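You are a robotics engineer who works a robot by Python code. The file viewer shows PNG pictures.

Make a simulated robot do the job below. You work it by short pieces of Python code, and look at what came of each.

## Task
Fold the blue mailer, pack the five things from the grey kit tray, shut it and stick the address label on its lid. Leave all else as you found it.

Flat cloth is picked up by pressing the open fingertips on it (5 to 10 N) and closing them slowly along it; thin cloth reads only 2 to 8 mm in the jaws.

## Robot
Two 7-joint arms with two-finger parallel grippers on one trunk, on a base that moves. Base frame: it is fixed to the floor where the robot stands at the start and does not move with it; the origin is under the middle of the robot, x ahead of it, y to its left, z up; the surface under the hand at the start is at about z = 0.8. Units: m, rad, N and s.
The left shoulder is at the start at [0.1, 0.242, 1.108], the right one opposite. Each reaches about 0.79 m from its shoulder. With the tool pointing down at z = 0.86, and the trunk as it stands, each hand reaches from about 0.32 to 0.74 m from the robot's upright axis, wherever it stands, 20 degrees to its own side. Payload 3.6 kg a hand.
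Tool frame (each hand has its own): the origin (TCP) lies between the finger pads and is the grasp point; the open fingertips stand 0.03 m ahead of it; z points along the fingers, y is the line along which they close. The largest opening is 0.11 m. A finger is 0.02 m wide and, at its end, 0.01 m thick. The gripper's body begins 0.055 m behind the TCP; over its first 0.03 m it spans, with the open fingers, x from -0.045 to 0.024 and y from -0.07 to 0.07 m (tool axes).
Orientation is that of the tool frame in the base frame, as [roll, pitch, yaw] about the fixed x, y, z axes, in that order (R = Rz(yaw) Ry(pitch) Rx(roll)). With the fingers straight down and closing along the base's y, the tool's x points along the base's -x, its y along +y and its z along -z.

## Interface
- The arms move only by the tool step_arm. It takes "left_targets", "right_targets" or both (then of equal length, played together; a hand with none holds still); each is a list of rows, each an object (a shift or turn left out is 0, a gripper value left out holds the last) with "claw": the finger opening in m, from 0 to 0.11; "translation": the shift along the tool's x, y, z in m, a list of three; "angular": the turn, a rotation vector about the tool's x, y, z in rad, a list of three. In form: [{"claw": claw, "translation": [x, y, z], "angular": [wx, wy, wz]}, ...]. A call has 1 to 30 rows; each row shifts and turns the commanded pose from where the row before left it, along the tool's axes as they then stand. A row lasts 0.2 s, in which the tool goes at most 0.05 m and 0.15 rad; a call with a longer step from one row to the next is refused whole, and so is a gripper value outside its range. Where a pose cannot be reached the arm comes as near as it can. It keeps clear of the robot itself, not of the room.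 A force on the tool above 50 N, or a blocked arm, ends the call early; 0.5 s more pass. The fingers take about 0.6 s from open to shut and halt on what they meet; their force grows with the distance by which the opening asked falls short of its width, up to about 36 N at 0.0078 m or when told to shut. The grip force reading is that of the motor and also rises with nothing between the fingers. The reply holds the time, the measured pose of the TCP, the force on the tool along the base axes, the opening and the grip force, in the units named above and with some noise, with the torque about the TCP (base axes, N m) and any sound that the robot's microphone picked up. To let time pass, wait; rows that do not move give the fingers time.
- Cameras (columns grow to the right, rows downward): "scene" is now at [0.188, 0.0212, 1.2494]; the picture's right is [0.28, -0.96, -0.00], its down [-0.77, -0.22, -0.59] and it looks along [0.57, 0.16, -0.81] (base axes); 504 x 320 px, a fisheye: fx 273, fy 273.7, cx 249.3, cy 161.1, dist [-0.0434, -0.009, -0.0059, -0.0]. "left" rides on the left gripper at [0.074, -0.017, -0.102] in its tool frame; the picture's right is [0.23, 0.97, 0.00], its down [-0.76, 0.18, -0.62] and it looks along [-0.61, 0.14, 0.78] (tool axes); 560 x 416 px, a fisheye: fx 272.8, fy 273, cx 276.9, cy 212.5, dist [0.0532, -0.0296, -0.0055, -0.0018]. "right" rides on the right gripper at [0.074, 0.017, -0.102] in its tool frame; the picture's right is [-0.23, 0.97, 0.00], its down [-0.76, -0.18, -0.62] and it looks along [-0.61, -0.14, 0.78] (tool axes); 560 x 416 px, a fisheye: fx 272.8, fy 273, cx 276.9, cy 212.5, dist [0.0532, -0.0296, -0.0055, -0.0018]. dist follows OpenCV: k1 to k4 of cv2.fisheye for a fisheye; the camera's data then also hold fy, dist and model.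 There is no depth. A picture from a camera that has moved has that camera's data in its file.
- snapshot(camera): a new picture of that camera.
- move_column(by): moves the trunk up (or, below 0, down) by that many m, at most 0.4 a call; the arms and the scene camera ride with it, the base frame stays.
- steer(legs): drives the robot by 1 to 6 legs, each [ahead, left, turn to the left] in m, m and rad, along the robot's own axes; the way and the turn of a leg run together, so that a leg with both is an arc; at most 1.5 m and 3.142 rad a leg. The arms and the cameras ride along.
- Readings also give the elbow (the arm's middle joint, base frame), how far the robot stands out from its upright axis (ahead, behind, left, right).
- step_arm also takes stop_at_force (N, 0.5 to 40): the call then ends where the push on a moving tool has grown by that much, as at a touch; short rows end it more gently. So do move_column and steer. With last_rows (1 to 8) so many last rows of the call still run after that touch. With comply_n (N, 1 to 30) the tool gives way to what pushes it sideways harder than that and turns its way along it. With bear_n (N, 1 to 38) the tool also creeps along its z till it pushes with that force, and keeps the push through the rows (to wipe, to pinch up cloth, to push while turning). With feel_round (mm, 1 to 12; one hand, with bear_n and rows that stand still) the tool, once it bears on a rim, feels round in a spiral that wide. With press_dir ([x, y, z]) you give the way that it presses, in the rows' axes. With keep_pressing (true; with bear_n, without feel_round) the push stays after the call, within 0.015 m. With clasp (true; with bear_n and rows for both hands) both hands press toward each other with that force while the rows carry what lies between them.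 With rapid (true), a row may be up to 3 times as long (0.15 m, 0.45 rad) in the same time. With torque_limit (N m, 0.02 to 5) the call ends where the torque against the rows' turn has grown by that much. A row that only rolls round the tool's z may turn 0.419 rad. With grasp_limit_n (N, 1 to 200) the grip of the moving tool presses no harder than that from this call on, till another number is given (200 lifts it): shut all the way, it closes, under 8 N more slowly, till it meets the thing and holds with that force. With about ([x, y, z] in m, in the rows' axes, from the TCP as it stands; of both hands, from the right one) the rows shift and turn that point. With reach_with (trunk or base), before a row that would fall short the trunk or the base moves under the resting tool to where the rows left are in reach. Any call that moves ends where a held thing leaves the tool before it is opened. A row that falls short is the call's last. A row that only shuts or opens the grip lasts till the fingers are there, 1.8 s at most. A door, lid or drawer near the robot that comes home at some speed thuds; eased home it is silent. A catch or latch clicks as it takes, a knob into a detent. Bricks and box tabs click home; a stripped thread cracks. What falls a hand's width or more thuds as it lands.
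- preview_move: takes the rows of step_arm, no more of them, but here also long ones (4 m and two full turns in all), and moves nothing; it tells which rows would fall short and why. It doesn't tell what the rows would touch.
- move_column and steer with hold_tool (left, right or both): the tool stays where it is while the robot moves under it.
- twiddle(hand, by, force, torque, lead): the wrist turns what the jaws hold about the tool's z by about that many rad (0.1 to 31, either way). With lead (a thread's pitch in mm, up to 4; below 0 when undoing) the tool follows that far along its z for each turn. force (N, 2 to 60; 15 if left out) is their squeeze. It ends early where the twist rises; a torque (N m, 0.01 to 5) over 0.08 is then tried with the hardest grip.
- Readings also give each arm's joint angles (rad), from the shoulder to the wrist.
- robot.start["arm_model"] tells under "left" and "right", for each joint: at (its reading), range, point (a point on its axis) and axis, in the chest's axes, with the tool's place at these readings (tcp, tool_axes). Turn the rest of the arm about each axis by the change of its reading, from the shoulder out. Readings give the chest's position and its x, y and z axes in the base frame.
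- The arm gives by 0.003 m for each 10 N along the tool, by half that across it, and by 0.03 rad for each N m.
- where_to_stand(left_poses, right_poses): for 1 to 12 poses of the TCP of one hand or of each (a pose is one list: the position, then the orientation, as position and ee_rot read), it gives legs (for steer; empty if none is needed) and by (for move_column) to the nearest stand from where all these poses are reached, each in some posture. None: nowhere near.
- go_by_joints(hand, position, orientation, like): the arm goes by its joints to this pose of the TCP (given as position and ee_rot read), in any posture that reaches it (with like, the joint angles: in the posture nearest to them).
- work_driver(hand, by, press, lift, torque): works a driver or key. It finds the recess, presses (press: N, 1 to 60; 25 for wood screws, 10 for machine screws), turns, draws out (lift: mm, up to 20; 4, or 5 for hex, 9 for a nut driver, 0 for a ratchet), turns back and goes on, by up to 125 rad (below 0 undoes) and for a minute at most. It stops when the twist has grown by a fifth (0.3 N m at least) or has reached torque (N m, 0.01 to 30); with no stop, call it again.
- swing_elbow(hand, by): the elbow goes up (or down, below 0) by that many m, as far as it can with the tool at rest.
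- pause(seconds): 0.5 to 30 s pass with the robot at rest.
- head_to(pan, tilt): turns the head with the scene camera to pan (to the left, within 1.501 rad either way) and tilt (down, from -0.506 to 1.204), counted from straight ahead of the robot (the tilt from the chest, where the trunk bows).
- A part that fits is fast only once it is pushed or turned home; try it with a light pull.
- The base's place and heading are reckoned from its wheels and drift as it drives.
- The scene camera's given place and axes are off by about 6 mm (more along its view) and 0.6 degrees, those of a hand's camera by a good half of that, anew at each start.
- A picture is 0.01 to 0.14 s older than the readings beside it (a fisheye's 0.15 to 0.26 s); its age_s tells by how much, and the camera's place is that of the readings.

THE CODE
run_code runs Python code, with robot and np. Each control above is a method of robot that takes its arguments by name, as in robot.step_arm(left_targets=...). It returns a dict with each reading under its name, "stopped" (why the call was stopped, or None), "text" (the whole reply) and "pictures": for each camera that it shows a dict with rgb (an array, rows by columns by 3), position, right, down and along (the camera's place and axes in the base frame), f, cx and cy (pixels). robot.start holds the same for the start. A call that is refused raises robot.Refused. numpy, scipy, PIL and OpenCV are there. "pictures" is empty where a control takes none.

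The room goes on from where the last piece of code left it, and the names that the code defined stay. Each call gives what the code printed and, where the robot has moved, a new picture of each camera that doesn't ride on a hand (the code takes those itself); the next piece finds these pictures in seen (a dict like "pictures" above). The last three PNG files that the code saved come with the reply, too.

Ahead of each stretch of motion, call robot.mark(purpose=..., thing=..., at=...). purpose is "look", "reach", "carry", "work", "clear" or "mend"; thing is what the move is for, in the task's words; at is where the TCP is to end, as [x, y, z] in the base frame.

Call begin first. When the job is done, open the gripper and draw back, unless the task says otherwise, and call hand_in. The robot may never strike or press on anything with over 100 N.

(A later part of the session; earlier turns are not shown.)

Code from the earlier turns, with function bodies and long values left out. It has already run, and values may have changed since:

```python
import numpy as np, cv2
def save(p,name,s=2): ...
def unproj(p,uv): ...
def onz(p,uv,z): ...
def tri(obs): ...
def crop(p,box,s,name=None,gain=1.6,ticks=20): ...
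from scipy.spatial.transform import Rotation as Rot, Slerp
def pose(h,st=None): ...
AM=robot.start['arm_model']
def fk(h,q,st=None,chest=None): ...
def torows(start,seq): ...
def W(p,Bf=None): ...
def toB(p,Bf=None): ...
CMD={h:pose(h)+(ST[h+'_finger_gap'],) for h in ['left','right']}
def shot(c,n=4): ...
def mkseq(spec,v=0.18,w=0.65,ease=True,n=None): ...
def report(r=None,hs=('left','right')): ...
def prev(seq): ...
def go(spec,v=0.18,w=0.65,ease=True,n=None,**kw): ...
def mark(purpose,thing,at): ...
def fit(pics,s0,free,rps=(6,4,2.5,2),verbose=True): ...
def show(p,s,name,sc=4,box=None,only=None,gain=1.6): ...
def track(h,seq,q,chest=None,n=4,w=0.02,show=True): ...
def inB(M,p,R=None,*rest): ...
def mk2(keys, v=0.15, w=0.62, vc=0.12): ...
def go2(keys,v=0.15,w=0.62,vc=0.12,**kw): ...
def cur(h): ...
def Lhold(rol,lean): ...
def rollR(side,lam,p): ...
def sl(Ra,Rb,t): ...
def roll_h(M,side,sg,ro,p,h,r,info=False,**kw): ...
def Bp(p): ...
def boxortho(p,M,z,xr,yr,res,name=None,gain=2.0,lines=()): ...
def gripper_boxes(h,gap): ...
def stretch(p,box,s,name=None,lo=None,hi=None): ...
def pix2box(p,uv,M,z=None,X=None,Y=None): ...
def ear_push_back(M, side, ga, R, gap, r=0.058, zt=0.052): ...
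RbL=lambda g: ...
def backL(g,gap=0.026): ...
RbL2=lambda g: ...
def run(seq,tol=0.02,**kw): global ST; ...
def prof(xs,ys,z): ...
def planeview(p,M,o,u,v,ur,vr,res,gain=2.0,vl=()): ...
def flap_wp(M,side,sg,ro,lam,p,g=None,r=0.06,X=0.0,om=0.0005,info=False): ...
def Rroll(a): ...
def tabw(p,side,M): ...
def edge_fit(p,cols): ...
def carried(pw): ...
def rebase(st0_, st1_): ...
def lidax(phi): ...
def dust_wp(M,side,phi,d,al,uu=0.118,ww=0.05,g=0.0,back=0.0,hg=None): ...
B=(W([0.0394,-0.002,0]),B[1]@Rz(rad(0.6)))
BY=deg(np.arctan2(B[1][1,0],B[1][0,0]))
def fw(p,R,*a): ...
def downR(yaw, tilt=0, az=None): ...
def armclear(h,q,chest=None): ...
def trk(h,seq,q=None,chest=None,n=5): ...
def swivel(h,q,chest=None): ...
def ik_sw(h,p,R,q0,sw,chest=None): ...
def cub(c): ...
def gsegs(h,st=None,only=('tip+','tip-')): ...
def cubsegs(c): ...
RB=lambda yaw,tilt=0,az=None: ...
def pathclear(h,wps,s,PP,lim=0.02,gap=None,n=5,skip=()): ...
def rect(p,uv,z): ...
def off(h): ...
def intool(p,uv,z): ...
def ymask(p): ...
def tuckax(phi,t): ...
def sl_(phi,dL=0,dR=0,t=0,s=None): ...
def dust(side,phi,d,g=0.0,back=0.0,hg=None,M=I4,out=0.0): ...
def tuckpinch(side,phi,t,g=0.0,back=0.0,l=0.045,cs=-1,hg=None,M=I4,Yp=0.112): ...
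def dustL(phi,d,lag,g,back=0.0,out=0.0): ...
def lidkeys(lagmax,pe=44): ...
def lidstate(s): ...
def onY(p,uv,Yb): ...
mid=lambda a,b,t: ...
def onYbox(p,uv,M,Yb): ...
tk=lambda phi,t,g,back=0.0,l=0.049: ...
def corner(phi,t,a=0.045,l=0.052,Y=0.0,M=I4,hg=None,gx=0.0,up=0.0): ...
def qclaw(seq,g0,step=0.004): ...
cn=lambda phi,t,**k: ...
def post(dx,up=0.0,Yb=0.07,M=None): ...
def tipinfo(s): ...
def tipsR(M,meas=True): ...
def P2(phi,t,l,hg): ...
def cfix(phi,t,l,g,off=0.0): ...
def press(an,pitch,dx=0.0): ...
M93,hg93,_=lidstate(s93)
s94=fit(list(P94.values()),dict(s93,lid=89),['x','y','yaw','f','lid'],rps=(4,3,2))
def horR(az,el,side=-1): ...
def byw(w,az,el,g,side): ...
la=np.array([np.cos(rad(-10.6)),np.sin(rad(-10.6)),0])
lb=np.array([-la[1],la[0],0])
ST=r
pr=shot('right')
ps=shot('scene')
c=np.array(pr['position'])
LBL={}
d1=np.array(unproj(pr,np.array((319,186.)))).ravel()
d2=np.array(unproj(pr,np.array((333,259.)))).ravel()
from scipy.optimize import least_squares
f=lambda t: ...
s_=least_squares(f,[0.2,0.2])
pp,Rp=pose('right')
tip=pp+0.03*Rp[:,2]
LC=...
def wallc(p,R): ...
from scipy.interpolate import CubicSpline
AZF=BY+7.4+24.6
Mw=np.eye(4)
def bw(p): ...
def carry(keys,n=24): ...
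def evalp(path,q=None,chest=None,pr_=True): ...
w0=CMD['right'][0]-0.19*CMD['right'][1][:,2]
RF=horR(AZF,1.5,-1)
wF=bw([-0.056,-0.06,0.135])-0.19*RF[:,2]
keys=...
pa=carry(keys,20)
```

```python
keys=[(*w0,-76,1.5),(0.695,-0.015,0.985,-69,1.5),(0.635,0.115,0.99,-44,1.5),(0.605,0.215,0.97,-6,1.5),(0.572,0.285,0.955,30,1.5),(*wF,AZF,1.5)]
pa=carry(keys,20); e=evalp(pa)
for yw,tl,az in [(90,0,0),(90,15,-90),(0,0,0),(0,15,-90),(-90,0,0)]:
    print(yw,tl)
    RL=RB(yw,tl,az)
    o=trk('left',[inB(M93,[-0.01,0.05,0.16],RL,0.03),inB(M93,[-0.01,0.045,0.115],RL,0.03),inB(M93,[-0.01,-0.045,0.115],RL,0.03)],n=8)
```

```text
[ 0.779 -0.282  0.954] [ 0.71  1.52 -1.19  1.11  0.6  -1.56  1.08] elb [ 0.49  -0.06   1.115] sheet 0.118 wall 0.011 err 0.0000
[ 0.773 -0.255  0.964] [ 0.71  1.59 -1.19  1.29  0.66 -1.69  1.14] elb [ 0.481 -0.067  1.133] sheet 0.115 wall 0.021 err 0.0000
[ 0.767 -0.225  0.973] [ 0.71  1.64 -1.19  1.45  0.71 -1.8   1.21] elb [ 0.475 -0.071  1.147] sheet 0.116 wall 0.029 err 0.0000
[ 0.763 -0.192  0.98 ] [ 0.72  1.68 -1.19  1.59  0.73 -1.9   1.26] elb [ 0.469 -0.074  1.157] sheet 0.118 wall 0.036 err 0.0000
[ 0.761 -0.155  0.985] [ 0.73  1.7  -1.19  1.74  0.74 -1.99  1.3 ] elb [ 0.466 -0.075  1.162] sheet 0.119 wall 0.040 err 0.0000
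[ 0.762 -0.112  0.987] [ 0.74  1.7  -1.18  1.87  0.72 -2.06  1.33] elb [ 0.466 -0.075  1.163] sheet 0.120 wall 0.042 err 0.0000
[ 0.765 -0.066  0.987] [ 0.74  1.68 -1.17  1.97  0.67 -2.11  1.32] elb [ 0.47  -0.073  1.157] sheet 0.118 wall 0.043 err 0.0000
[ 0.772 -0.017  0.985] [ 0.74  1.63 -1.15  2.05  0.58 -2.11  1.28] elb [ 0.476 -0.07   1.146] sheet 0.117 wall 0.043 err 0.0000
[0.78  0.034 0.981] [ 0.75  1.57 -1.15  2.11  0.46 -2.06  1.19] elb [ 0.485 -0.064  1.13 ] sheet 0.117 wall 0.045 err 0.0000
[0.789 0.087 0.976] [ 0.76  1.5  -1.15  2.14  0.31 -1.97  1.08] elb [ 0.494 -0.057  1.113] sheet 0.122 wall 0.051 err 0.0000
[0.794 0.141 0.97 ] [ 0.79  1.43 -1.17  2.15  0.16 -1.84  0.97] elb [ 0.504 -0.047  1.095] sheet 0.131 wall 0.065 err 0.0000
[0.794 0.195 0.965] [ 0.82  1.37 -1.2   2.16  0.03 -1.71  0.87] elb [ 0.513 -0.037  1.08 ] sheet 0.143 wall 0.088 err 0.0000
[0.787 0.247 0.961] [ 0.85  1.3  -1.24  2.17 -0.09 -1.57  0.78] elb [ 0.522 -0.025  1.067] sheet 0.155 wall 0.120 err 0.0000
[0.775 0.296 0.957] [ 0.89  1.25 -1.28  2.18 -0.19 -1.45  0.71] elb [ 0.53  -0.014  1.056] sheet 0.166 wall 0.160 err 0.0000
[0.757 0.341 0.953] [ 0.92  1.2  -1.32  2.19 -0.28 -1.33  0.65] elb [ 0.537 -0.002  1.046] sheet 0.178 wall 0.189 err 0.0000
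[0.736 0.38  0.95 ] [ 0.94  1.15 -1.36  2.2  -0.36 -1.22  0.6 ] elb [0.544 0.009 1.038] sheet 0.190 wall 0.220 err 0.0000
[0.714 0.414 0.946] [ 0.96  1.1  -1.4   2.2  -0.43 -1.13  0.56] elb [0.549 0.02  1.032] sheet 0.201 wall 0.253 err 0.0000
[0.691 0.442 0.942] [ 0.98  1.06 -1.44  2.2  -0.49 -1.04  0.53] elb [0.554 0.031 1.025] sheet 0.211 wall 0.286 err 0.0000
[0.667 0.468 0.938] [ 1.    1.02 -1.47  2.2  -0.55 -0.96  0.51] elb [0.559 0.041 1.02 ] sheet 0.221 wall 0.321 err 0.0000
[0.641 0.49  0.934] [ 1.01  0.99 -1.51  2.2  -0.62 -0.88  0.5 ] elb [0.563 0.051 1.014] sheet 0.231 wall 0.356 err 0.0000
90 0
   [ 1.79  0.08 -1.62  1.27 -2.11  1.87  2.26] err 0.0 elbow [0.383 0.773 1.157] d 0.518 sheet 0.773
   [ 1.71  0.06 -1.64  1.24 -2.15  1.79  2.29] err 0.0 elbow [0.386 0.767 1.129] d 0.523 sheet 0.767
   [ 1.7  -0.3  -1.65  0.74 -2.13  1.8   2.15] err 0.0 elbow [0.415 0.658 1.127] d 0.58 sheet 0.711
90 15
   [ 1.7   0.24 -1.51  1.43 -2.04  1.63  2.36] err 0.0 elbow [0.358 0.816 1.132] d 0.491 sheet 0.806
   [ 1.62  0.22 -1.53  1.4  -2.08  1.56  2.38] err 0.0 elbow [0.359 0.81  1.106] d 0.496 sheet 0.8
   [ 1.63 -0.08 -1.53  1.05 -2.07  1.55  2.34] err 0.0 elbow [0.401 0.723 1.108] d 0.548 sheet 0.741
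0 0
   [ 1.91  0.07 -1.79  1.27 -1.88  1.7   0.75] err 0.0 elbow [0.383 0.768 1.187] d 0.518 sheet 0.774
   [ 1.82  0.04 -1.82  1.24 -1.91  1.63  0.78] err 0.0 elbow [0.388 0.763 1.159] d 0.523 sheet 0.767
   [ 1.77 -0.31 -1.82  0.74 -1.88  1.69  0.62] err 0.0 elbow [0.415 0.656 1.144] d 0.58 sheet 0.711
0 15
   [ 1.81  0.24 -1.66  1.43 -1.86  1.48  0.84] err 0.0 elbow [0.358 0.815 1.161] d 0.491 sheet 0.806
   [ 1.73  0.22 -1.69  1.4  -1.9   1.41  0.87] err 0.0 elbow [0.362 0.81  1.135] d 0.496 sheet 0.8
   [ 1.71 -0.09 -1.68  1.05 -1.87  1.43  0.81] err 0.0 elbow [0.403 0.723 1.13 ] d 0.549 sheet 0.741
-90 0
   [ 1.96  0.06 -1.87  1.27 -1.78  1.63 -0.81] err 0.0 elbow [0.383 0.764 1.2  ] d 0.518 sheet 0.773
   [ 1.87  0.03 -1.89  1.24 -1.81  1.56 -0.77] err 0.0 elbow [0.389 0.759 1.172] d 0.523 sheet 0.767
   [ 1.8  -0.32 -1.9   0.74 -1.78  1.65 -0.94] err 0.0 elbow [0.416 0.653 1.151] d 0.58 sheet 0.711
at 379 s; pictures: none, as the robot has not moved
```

```python
RL=RB(90,12,-90)
LH=inB(M93,[-0.01,0.085,0.165],RL,0.03)
Lc=cur('left'); print(Lc)
pa=carry(keys,20)
ks=[]
from scipy.spatial.transform import Slerp
def lmix(u):
    u=np.clip(u,0,1); S=Slerp([0,1],Rot.from_matrix([B[1].T@CMD['left'][1],LH[1]]))
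    return ((1-u)*toB(CMD['left'][0])+u*LH[0],S(u).as_matrix(),0.03*min(1,u*2))
for i,(p,R) in enumerate(pa):
    ks.append(dict(right=fw(p,R,0.0),left=lmix((i+1-5)/15)))
sq=mk2(ks,v=0.2,w=0.62); print(len(sq['right']))
print([round(s[2],4) for s in sq['left']])
print(prev(sq))
```

```text
(array([0.0306, 0.1265, 0.1503]), array([[ 0.9733, -0.031 ,  0.2274],
       [ 0.0846, -0.8725, -0.4812],
       [ 0.2133,  0.4876, -0.8466]]), 0.0)
23
[0.0, 0.0, 0.0, 0.0, 0.0019, 0.0055, 0.0089, 0.0121, 0.0151, 0.0181, 0.021, 0.0238, 0.0267, 0.0288, 0.03, 0.03, 0.03, 0.03, 0.03, 0.03, 0.03, 0.03, 0.03]
preview 23 rows: every row is in reach
True
at 379 s; pictures: scene
```

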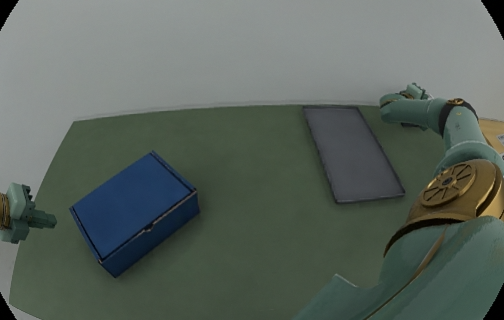

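```python
sq=mk2(ks,v=0.18,w=0.56); sq['left']=qclaw(sq['left'],0.0)
rows=torows(CMD['right'][:2],sq['right']); print(len(rows),max(np.linalg.norm(r_['translation']) for r_ in rows),max(np.linalg.norm(r_['angular']) for r_ in rows))
assert prev(sq)
robot.mark(purpose='carry',thing='address label',at=[float(v) for v in pa[-1][0]])
r=run(sq); report()
ps=shot('scene'); pr=shot('right'); pl=shot('left')
save(pl,'l_a.png',2); save(pr,'r_a.png',2); show(ps,s94,'s_m.png',sc=5,box=(30,120,240,300),gain=1.5)
```

```text
26 0.03479107675858711 0.10823890547116037
preview 26 rows: every row is in reach
  >> left joints allow a turn about the tool's z of: [5.411, -0.698] | right joints allow a turn about the tool's z of: [5.061, -4.189] | stops so far: 2, the hardest at 53 N
left: B[0.0025 0.0264 0.1638] z[ 0.0291 -0.2074 -0.9778] err[-0.0009 -0.0023 -0.0012] F[ 0.0808  0.4043 -0.5   ] T[-0.0228  0.0219  0.03  ] gap 0.0275 gf 0.1 q[1.74, 0.318, -1.538, 1.503, -2.037, 1.67, 2.347]
right: B[-0.0208 -0.122   0.132 ] z[ 0.8483  0.5288 -0.0272] err[ 0.0027 -0.001  -0.003 ] F[-0.176 -0.138 -0.3  ] T[-0.0181  0.0086  0.01  ] gap 0.0004 gf 15.1 q[0.969, 0.976, -1.461, 2.183, -0.623, -0.855, 0.469]
at 384 s; pictures: scene, l_a.png, r_a.png, s_m.png
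```

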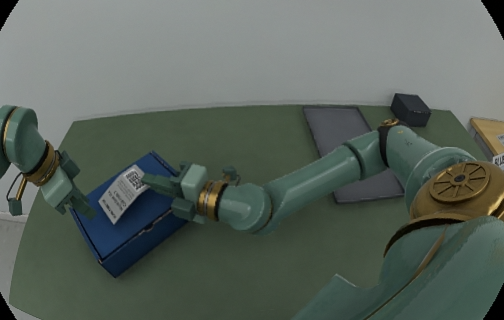

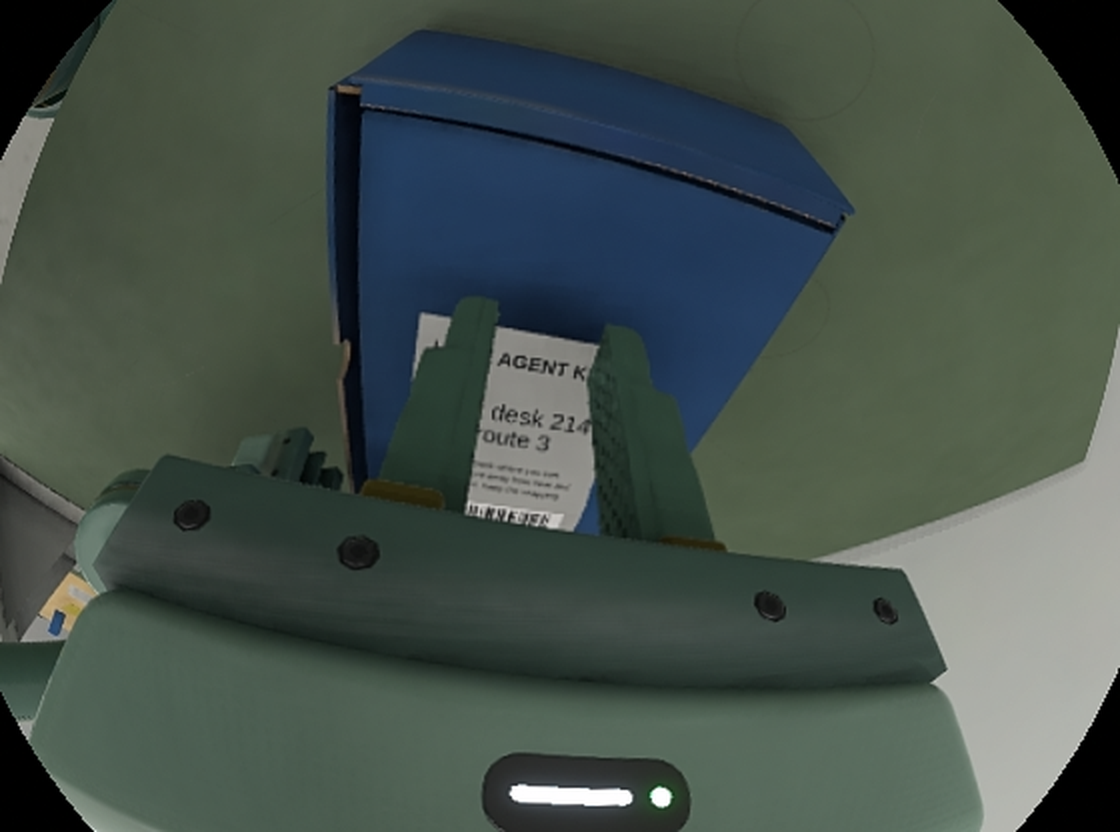

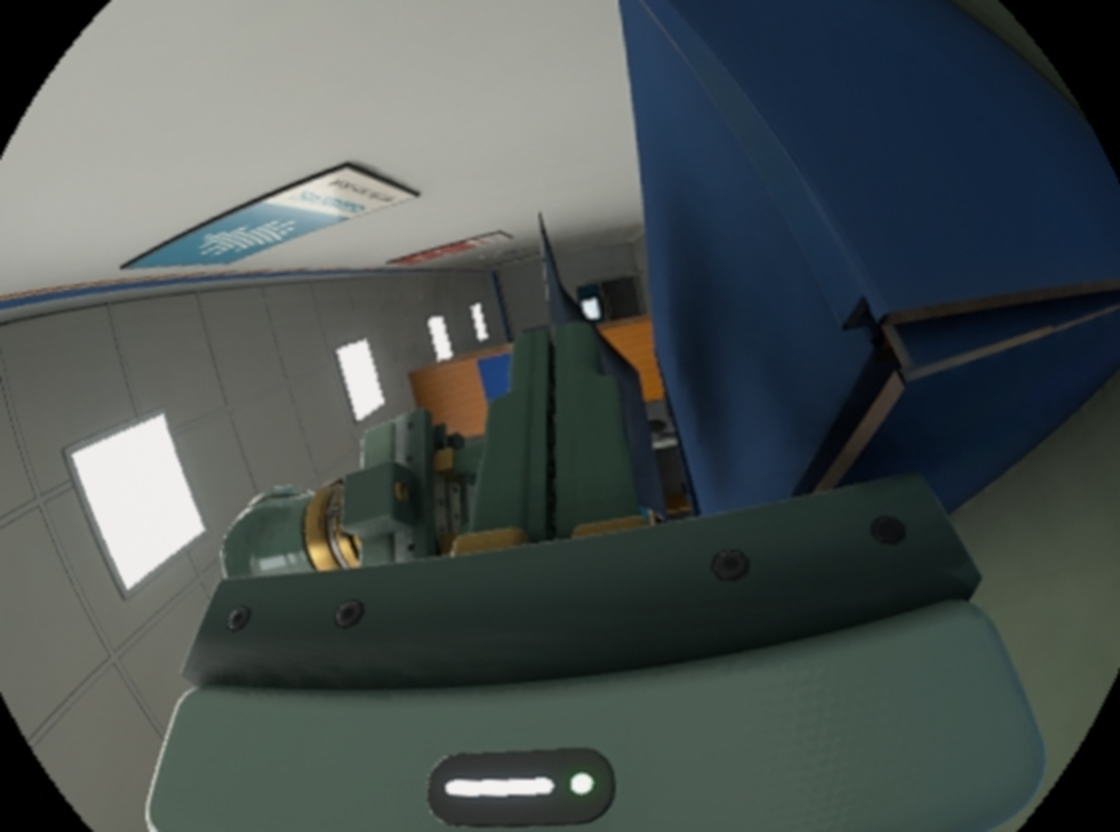

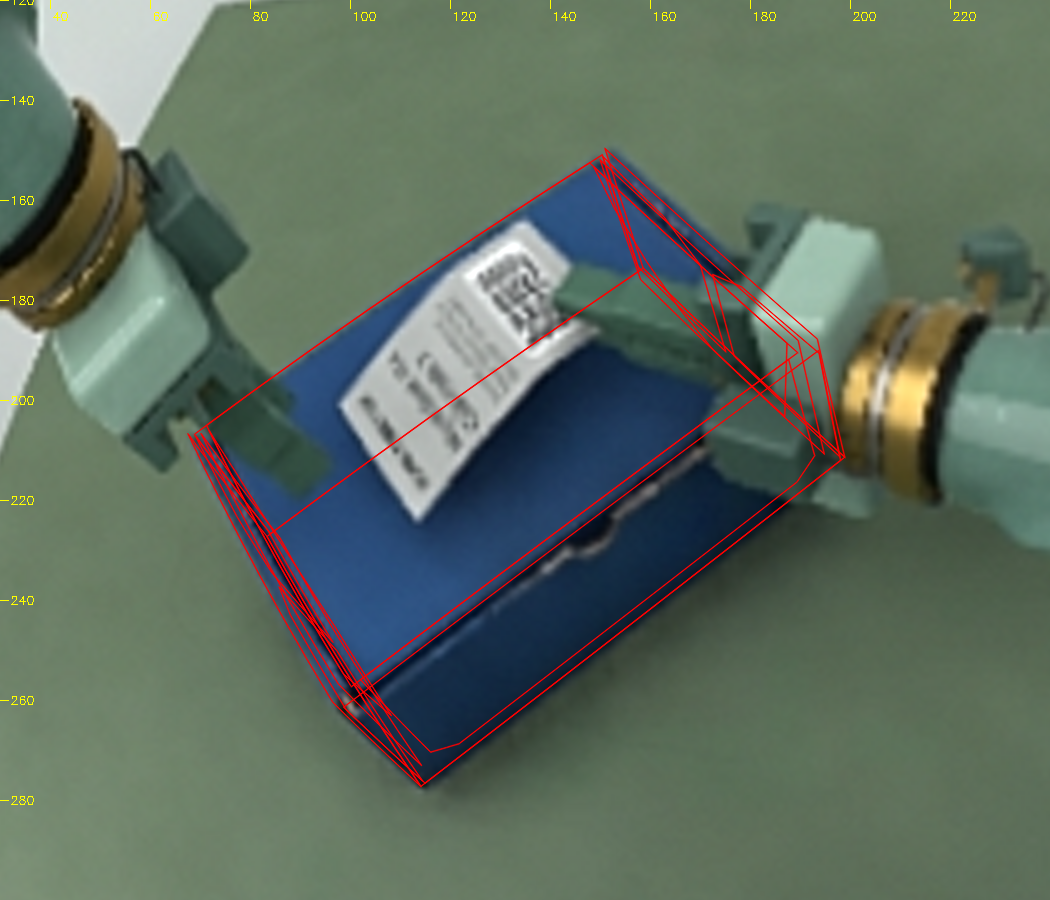

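```python
s95=fit([ps,pl,pr],s94,['x','y','yaw','f'],[3,2,2]) if False else s94
def tob(X): return Mw[:3,:3].T@(np.array(X)-Mw[:3,3])
o=tri([(ps,(113.5,224.3)),(pl,(210.3,156.3))]); print(o)
X=o[0] if isinstance(o,tuple) else o
print('far front corner',np.round(tob(X),4))
pp,Rp=pose('right')
print('model',np.round([tob(v) for v in LC@Rp.T+pp],4))
zf=X[2]
for uv in [(113.5,224.3),(97.7,200.6)]: print(np.round(tob(np.array(onz(ps,uv,zf)).ravel()),4))
for uv in [(135,164),(149.8,186)]: print(np.round(tob(np.array(onz(ps,uv,pp[2]-0.001)).ravel()),4))
print('R tcp',np.round(tob(pp),4),'cmd',np.round(tob(CMD['right'][0]),4),'L tcp',np.round(tob(pose('left')[0]),4),np.round(tob(CMD['left'][0]),4))
show(pl,s94,'l_m.png',sc=3,box=(140,0,460,280),gain=1.8)
show(pr,s94,'r_m.png',sc=3,box=(260,0,560,300),gain=1.8)
```

```text
(array([0.587, 0.587, 0.901]), [array([ 0. , -0.4]), array([-0.5, -1. ])])
far front corner [-0.0492  0.0511  0.1018]
model [[-0.0462 -0.0549  0.1313]
 [ 0.0308 -0.0547  0.1311]
 [ 0.0307 -0.0157  0.1308]
 [ 0.0304  0.0612  0.1033]
 [-0.0466  0.0609  0.1035]
 [-0.0463 -0.0159  0.131 ]]
[-0.05    0.0516  0.1018]
[0.026  0.0515 0.1018]
[ 0.0217 -0.0563  0.131 ]
[-0.0514 -0.0475  0.131 ]
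R tcp [-0.0535 -0.0613  0.132 ] cmd [-0.056 -0.06   0.135] L tcp [-0.0112  0.0829  0.1638] [-0.01   0.085  0.165]
at 384 s; pictures: l_m.png, r_m.png
```

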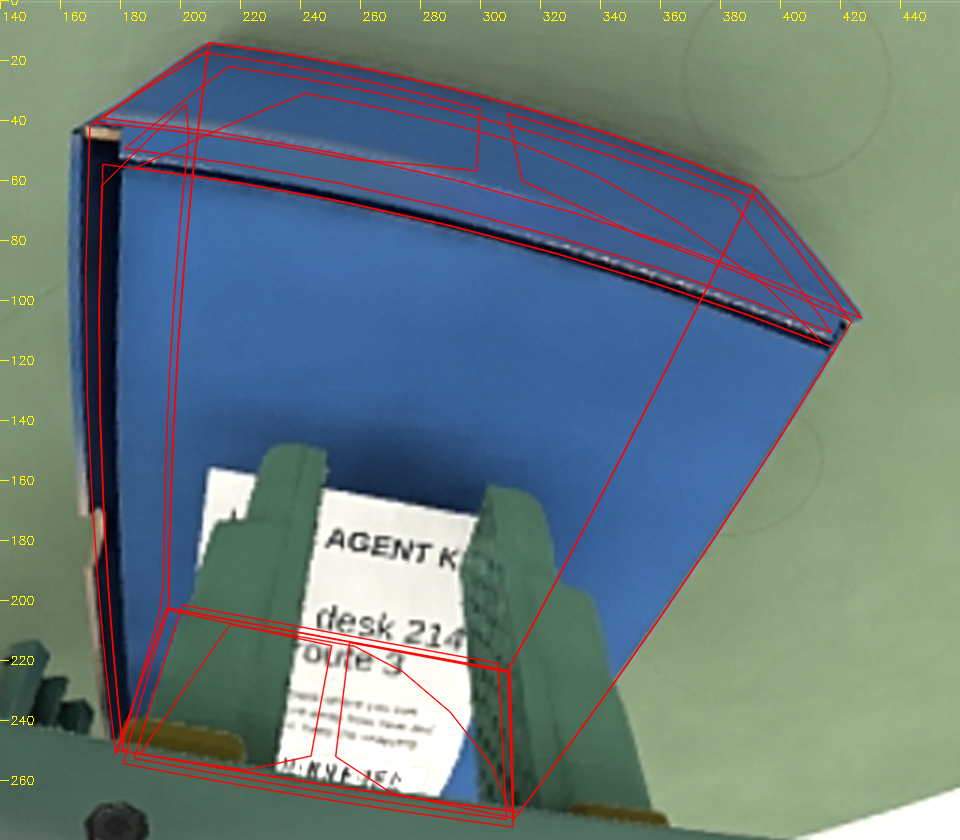

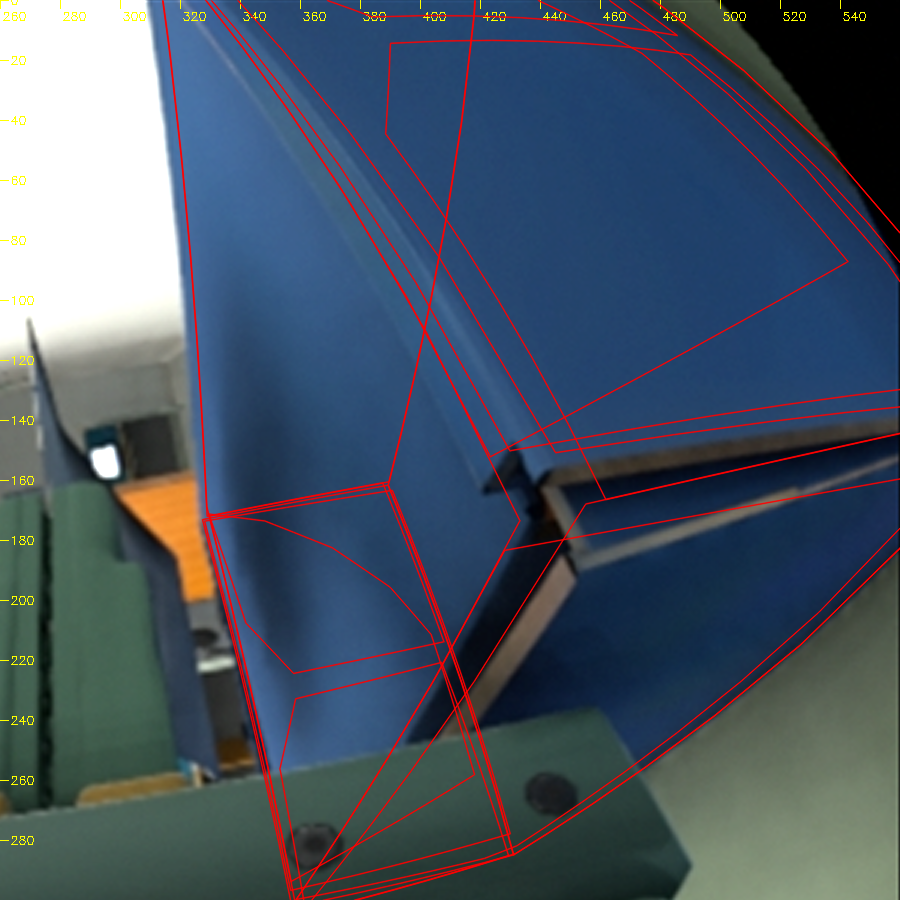

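```python
RFb=B[1].T@RF
Rlow=(inB(M93,[-0.058,-0.059,0.1105])[0],RFb,0.0)
gL=CMD['left'][2]; print(gL)
Lpre=inB(M93,[-0.0125,0.038,0.1235],RL,gL)
Lmid=inB(M93,[-0.012,0.045,0.14],RL,gL)
Rmid=(inB(M93,[-0.058,-0.059,0.116])[0],RFb,0.0)
mark('carry','address label',Rlow[0])
r=go2([dict(left=Lmid,right=Rmid,v=0.07),dict(left=Lpre,right=Rlow,v=0.04)])
print(np.round(tob(pose('right')[0]),4),np.round(tob(pose('left')[0]),4))
ps=shot('scene'); pr=shot('right'); pl=shot('left')
crop(pl,(140,60,460,290),3,'l_c.png',gain=1.5); crop(pr,(220,60,460,290),4,'r_c.png',gain=1.6); crop(ps,(50,135,215,290),6,'s_c.png',gain=1.4)
```

```text
0.02736810955732492
preview 7 rows: every row is in reach
  >> left joints allow a turn about the tool's z of: [5.411, -1.047] | right joints allow a turn about the tool's z of: [5.236, -4.189] | stops so far: 2, the hardest at 53 N
left: B[ 0.0094 -0.0204  0.1223] z[ 0.0291 -0.2074 -0.9778] err[ 0.0024 -0.0022 -0.0012] F[-0.0048  0.2236  0.4   ] T[-0.0447 -0.001   0.01  ] gap 0.0275 gf 0.0 q[1.665, 0.173, -1.562, 1.365, -2.077, 1.602, 2.379]
right: B[-0.0234 -0.1212  0.1094] z[ 0.8483  0.5288 -0.0272] err[ 0.0022 -0.0009 -0.0011] F[-0.2427  0.8894  1.2   ] T[-0.0081 -0.0404 -0.01  ] gap 0.0004 gf 15.2 q[0.913, 0.951, -1.459, 2.128, -0.723, -0.845, 0.525]
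[-0.056  -0.0602  0.1094] [-0.0104  0.0355  0.1223]
at 386 s; pictures: scene, l_c.png, r_c.png, s_c.png
```

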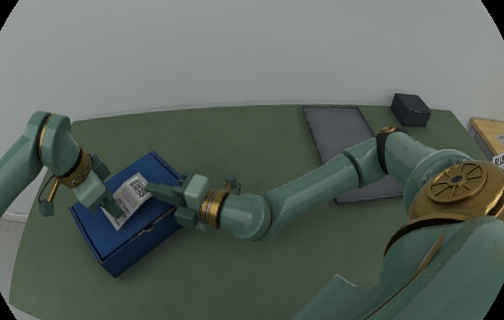

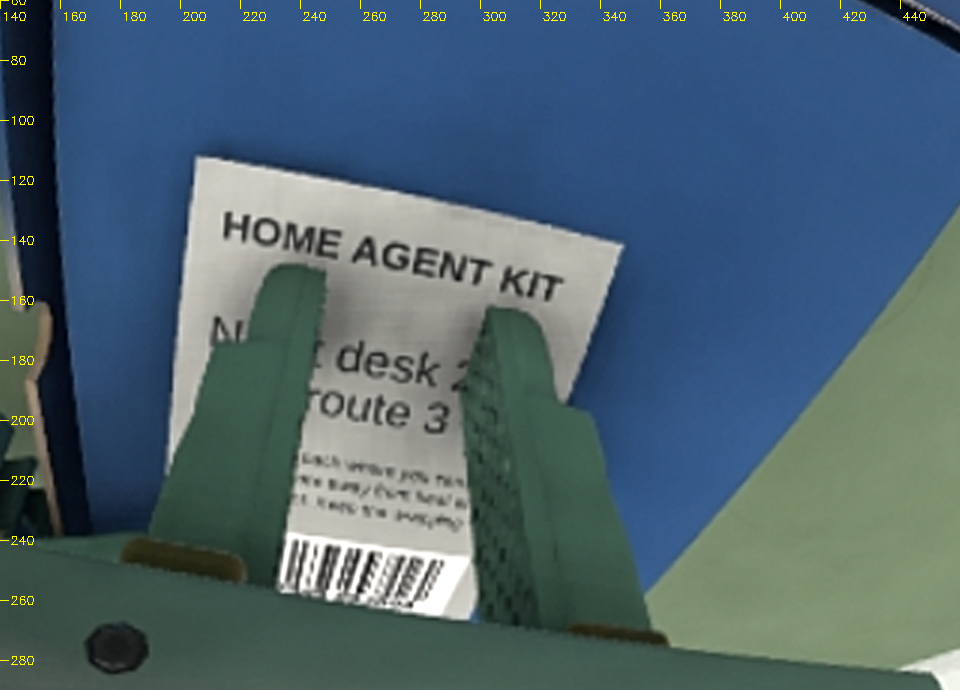

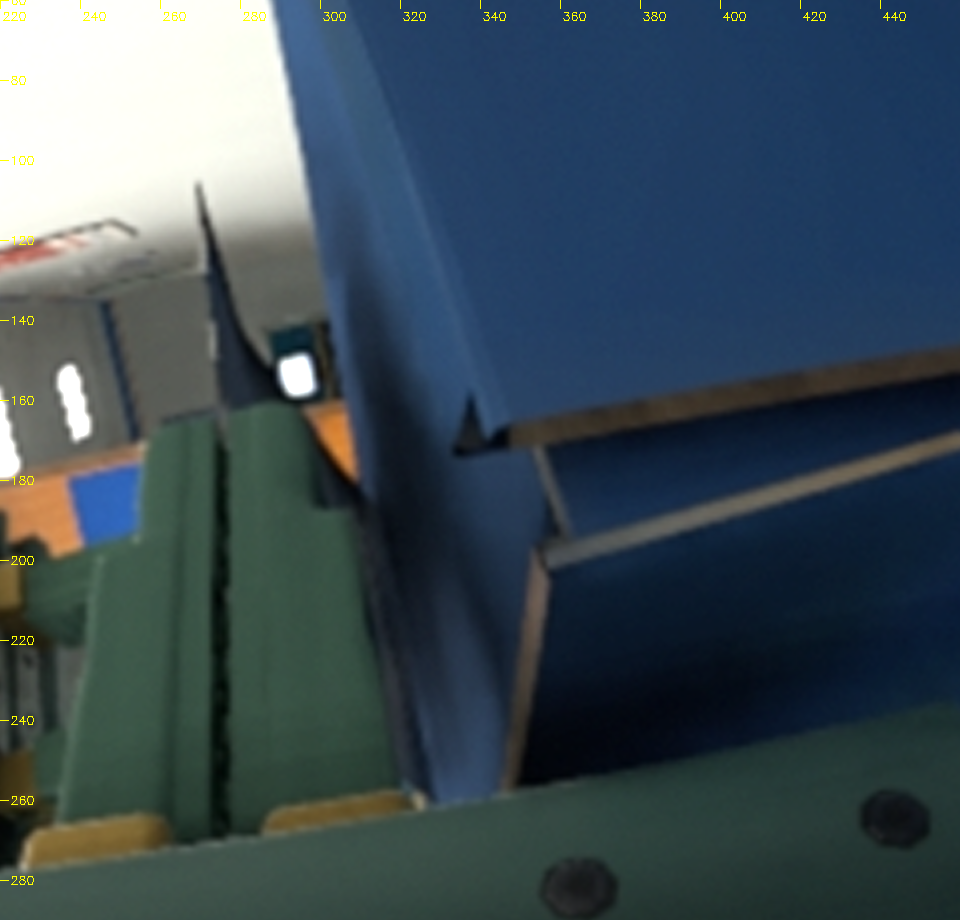

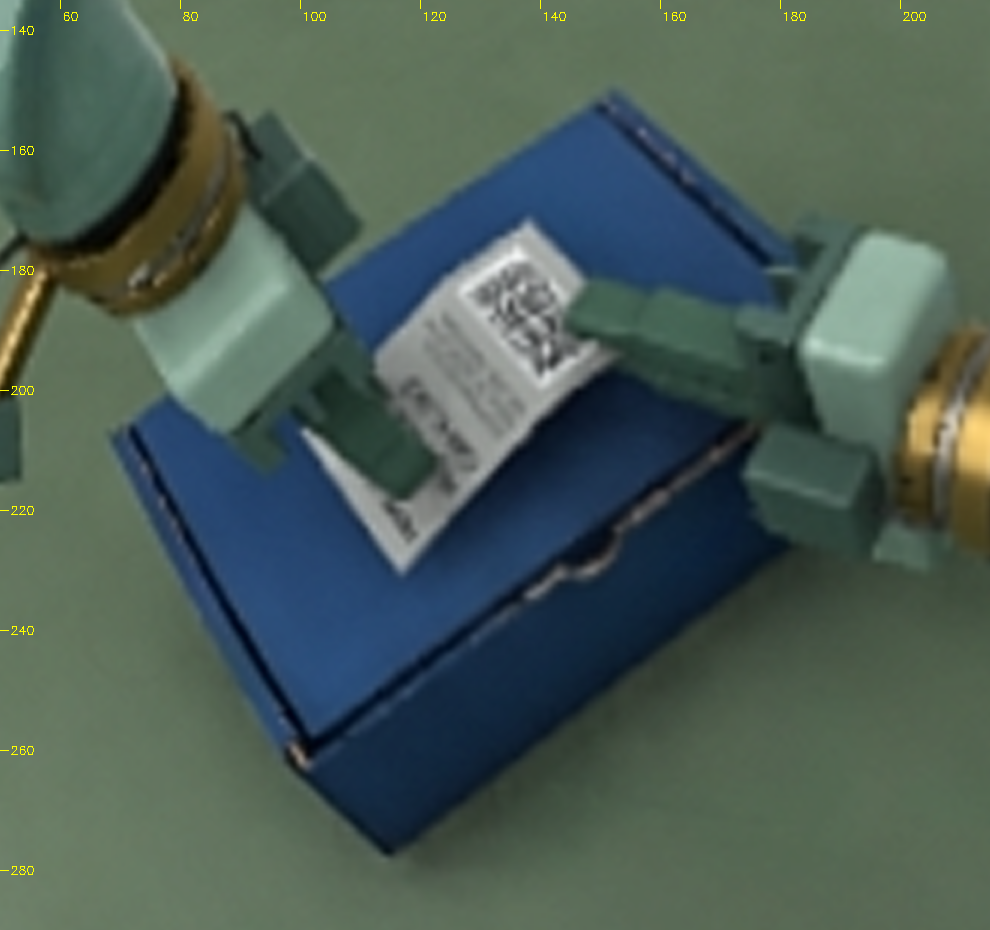

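```python
Lp=inB(M93,[-0.0135,0.038,0.1150],RL,gL)
Rs=(inB(M93,[-0.058,-0.0555,0.109])[0],RFb,0.0)
mark('work','address label',Lp[0])
r=go2([dict(left=Lp,right=Rs,v=0.015)])
print(np.round(tob(pose('right')[0]),4),np.round(tob(pose('left')[0]),4))
ps=shot('scene'); pr=shot('right'); pl=shot('left')
crop(pl,(140,60,460,290),3,'l_c.png',gain=1.5); crop(pr,(220,60,460,290),4,'r_c.png',gain=1.6); crop(ps,(50,135,215,290),6,'s_c.png',gain=1.4)
```

```text
preview 4 rows: every row is in reach
  >> left joints allow a turn about the tool's z of: [5.411, -0.873] | right joints allow a turn about the tool's z of: [5.236, -4.189] | stops so far: 2, the hardest at 53 N
left: B[ 0.0063 -0.0206  0.1161] z[ 0.0311 -0.2072 -0.9778] err[ 0.0003 -0.0023  0.0011] F[1.8597 0.8897 2.5   ] T[ 0.0609 -0.1284 -0.05  ] gap 0.0279 gf 0.4 q[1.651, 0.175, -1.566, 1.368, -2.087, 1.59, 2.388]
right: B[-0.0262 -0.118   0.1067] z[ 0.8483  0.5288 -0.0272] err[-0.0002 -0.0012 -0.0023] F[-1.4841  0.3708  0.6   ] T[-0.0086 -0.0181  0.    ] gap 0.0004 gf 15.0 q[0.909, 0.942, -1.461, 2.126, -0.723, -0.85, 0.522]
[-0.0583 -0.0566  0.1067] [-0.0135  0.0357  0.1161]
at 387 s; pictures: scene, l_c.png, r_c.png, s_c.png
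```

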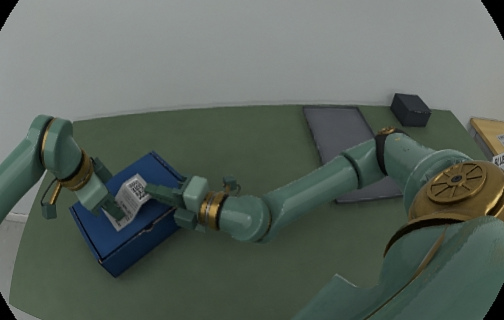

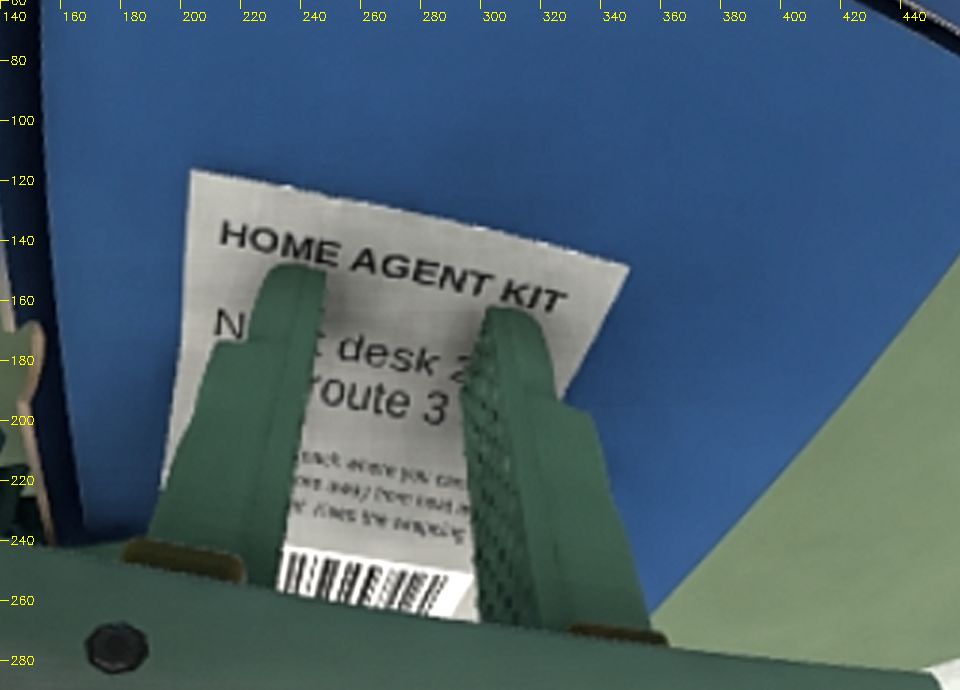

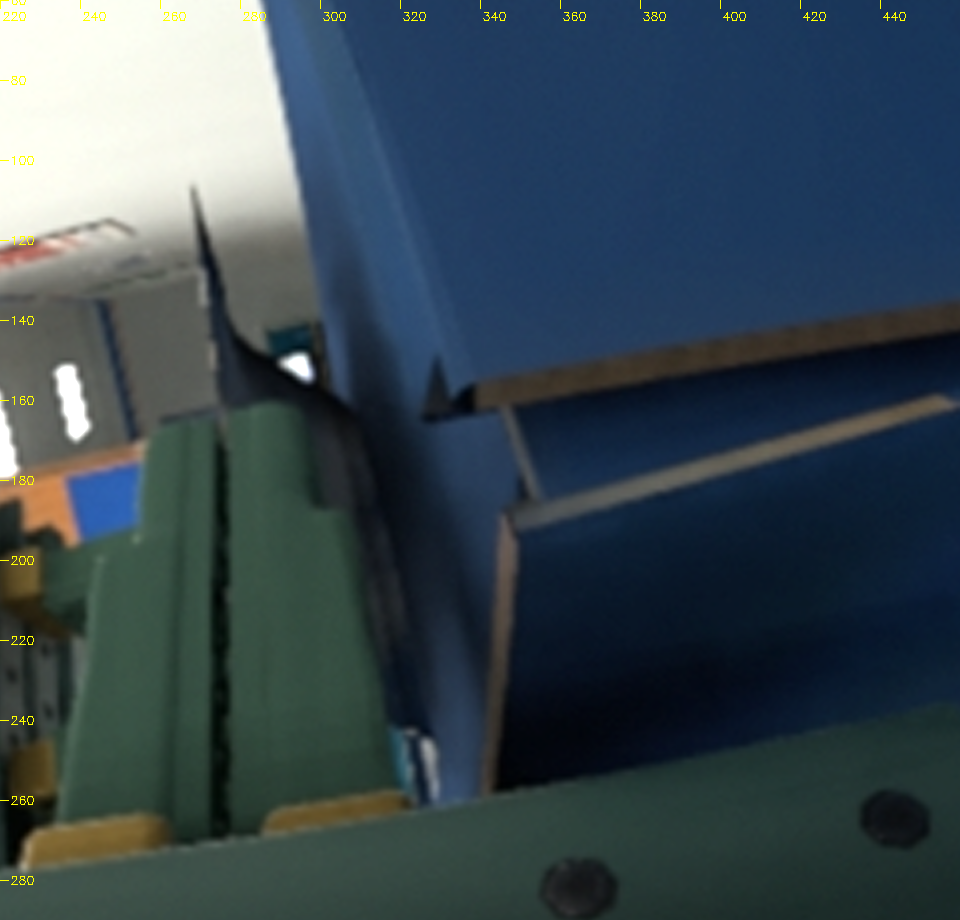

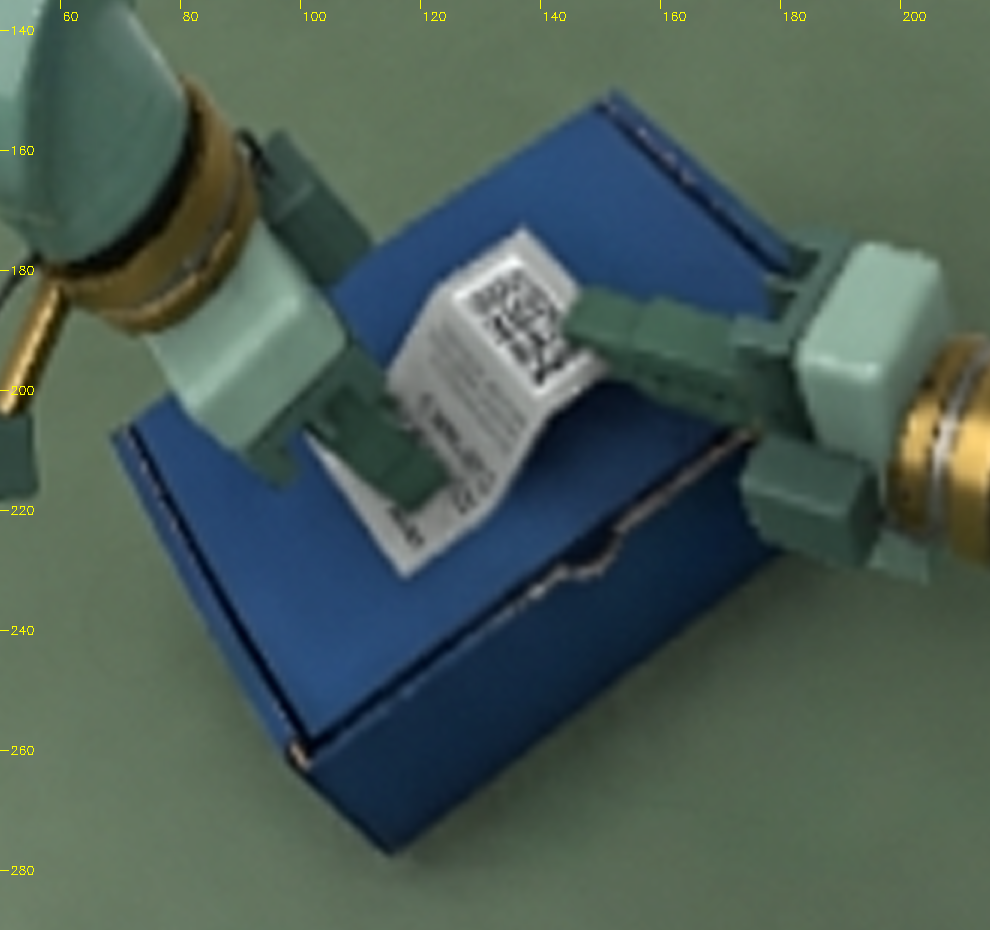

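```python
Lp2=inB(M93,[-0.0135,0.038,0.1122],RL,gL)
mark('work','address label',Lp2[0])
r=go({'left':[Lp2]},n=2,ease=False)
pR0=CMD['right'][0]; zR=RF[:,2]
Ro=fw(pR0+np.array([0,0,0.003]),RF,0.009)
Rb=fw(pR0+np.array([0,0,0.003])-0.042*zR,RF,0.009)
R1=byw((0.535,0.262,0.945),45,5,0.02,-1); R2=byw((0.57,0.215,0.995),25,15,0.04,-1)
o=trk('right',[Ro,Rb,R1,R2])
print([np.round(tob(W(x[0])),3) for x in [Ro,Rb,R1,R2]])
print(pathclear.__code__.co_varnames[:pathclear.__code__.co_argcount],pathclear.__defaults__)
```

```text
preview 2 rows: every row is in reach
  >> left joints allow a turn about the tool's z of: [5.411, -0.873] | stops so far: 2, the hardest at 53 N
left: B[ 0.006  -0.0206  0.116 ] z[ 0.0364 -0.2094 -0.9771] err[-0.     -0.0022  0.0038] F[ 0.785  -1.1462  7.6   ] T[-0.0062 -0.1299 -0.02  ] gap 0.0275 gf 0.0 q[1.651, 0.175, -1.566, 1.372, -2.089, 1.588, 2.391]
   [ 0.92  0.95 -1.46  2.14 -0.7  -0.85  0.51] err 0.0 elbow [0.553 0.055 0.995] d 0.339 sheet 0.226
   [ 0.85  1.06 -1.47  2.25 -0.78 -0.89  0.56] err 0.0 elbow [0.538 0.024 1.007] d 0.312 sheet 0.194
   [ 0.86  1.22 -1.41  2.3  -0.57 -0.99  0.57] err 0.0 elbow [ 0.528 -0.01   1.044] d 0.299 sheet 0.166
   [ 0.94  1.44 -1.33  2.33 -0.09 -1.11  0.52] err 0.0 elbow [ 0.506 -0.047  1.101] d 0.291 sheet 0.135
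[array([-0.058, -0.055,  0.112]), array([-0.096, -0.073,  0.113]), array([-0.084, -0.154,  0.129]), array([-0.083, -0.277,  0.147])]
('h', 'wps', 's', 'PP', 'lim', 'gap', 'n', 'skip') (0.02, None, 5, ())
at 388 s; pictures: scene
```

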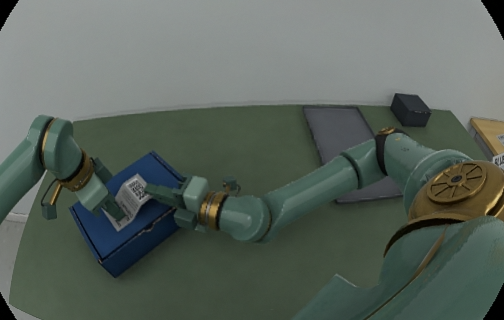

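```python
R1=byw((0.54,0.268,0.945),45,5,0.009,-1); R2=byw((0.582,0.245,0.985),28,13,0.04,-1)
o=trk('right',[Ro,Rb,R1,R2])
print([np.round(tob(W(x[0])),3) for x in [Ro,Rb,R1,R2]])
sq=mkseq({'right':[Ro+(0.008,),Rb+(0.06,),R1+(0.14,),R2]},v=0.16,w=0.6)
s_=sq['right']; s_[0]=(s_[0][0],s_[0][1],0.009); s_[1]=(s_[1][0],s_[1][1],0.009)
sq['right']=qclaw(s_,0.0)
for x in sq['right']: print(np.round(tob(x[0]),4),round(x[2],4))
print(prev(sq))
```

```text
[ 0.92  0.95 -1.46  2.14 -0.7  -0.85  0.51] err 0.0 elbow [0.553 0.055 0.995] d 0.339 sheet 0.226
   [ 0.85  1.06 -1.47  2.25 -0.78 -0.89  0.56] err 0.0 elbow [0.538 0.024 1.007] d 0.312 sheet 0.194
   [ 0.88  1.2  -1.4   2.28 -0.55 -0.98  0.55] err 0.0 elbow [ 0.532 -0.005  1.041] d 0.304 sheet 0.172
   [ 0.97  1.32 -1.33  2.26 -0.11 -1.1   0.47] err 0.0 elbow [ 0.526 -0.024  1.076] d 0.309 sheet 0.16
[array([-0.058, -0.055,  0.112]), array([-0.096, -0.073,  0.113]), array([-0.076, -0.152,  0.129]), array([-0.054, -0.249,  0.143])]
[-0.058  -0.0555  0.1099] 0.009
[-0.058  -0.0555  0.1114] 0.009
[-0.0645 -0.0585  0.1122] 0.009
[-0.0748 -0.0632  0.1125] 0.009
[-0.0852 -0.0679  0.1128] 0.009
[-0.0955 -0.0727  0.1131] 0.009
[-0.0902 -0.0967  0.118 ] 0.009
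[-0.0838 -0.122   0.1232] 0.009
[-0.0775 -0.1472  0.1284] 0.009
[-0.0708 -0.1759  0.1327] 0.0167
[-0.0641 -0.2052  0.1368] 0.026
[-0.0574 -0.2345  0.141 ] 0.0353
[-0.054  -0.2492  0.1431] 0.04
preview 13 rows: every row is in reach
True
at 388 s; pictures: scene
```

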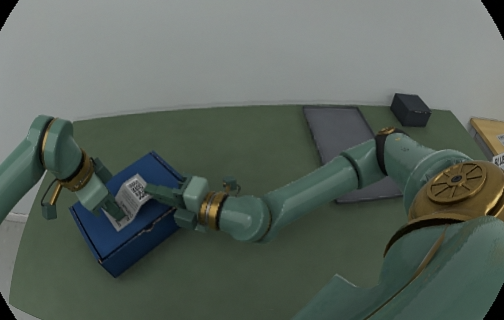

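```python
s_=sq['right']; s_[0]=(CMD['right'][0],CMD['right'][1],0.005)
s_[1]=(s_[1][0]-0.002*zR,s_[1][1],0.009)
mark('clear','address label',R2[0])
r=run({'right':s_}); report()
ps=shot('scene'); pr=shot('right'); pl=shot('left')
crop(pl,(140,60,460,290),3,'l_c.png',gain=1.5); save(pr,'r_a.png',2); crop(ps,(50,135,215,290),6,'s_c.png',gain=1.4)
```

```text
>> right joints allow a turn about the tool's z of: [4.712, -3.665] | stops so far: 2, the hardest at 53 N
left: B[ 0.0059 -0.0206  0.1159] z[ 0.0384 -0.2092 -0.9771] err[-0.0001 -0.0022  0.0037] F[ 0.533  -1.9121  6.6   ] T[ 0.0247 -0.1113  0.01  ] gap 0.0275 gf 0.4 q[1.649, 0.176, -1.566, 1.372, -2.091, 1.587, 2.391]
right: B[ 0.0038 -0.308   0.1427] z[ 0.9746  0.0387 -0.2204] err[ 0.0008  0.0004 -0.0004] F[ 1.3605 -0.8655 -0.3   ] T[ 0.0133  0.0048 -0.04  ] gap 0.0403 gf 0.1 q[0.965, 1.307, -1.326, 2.257, -0.106, -1.112, 0.468]
at 391 s; pictures: scene, l_c.png, r_a.png, s_c.png
```

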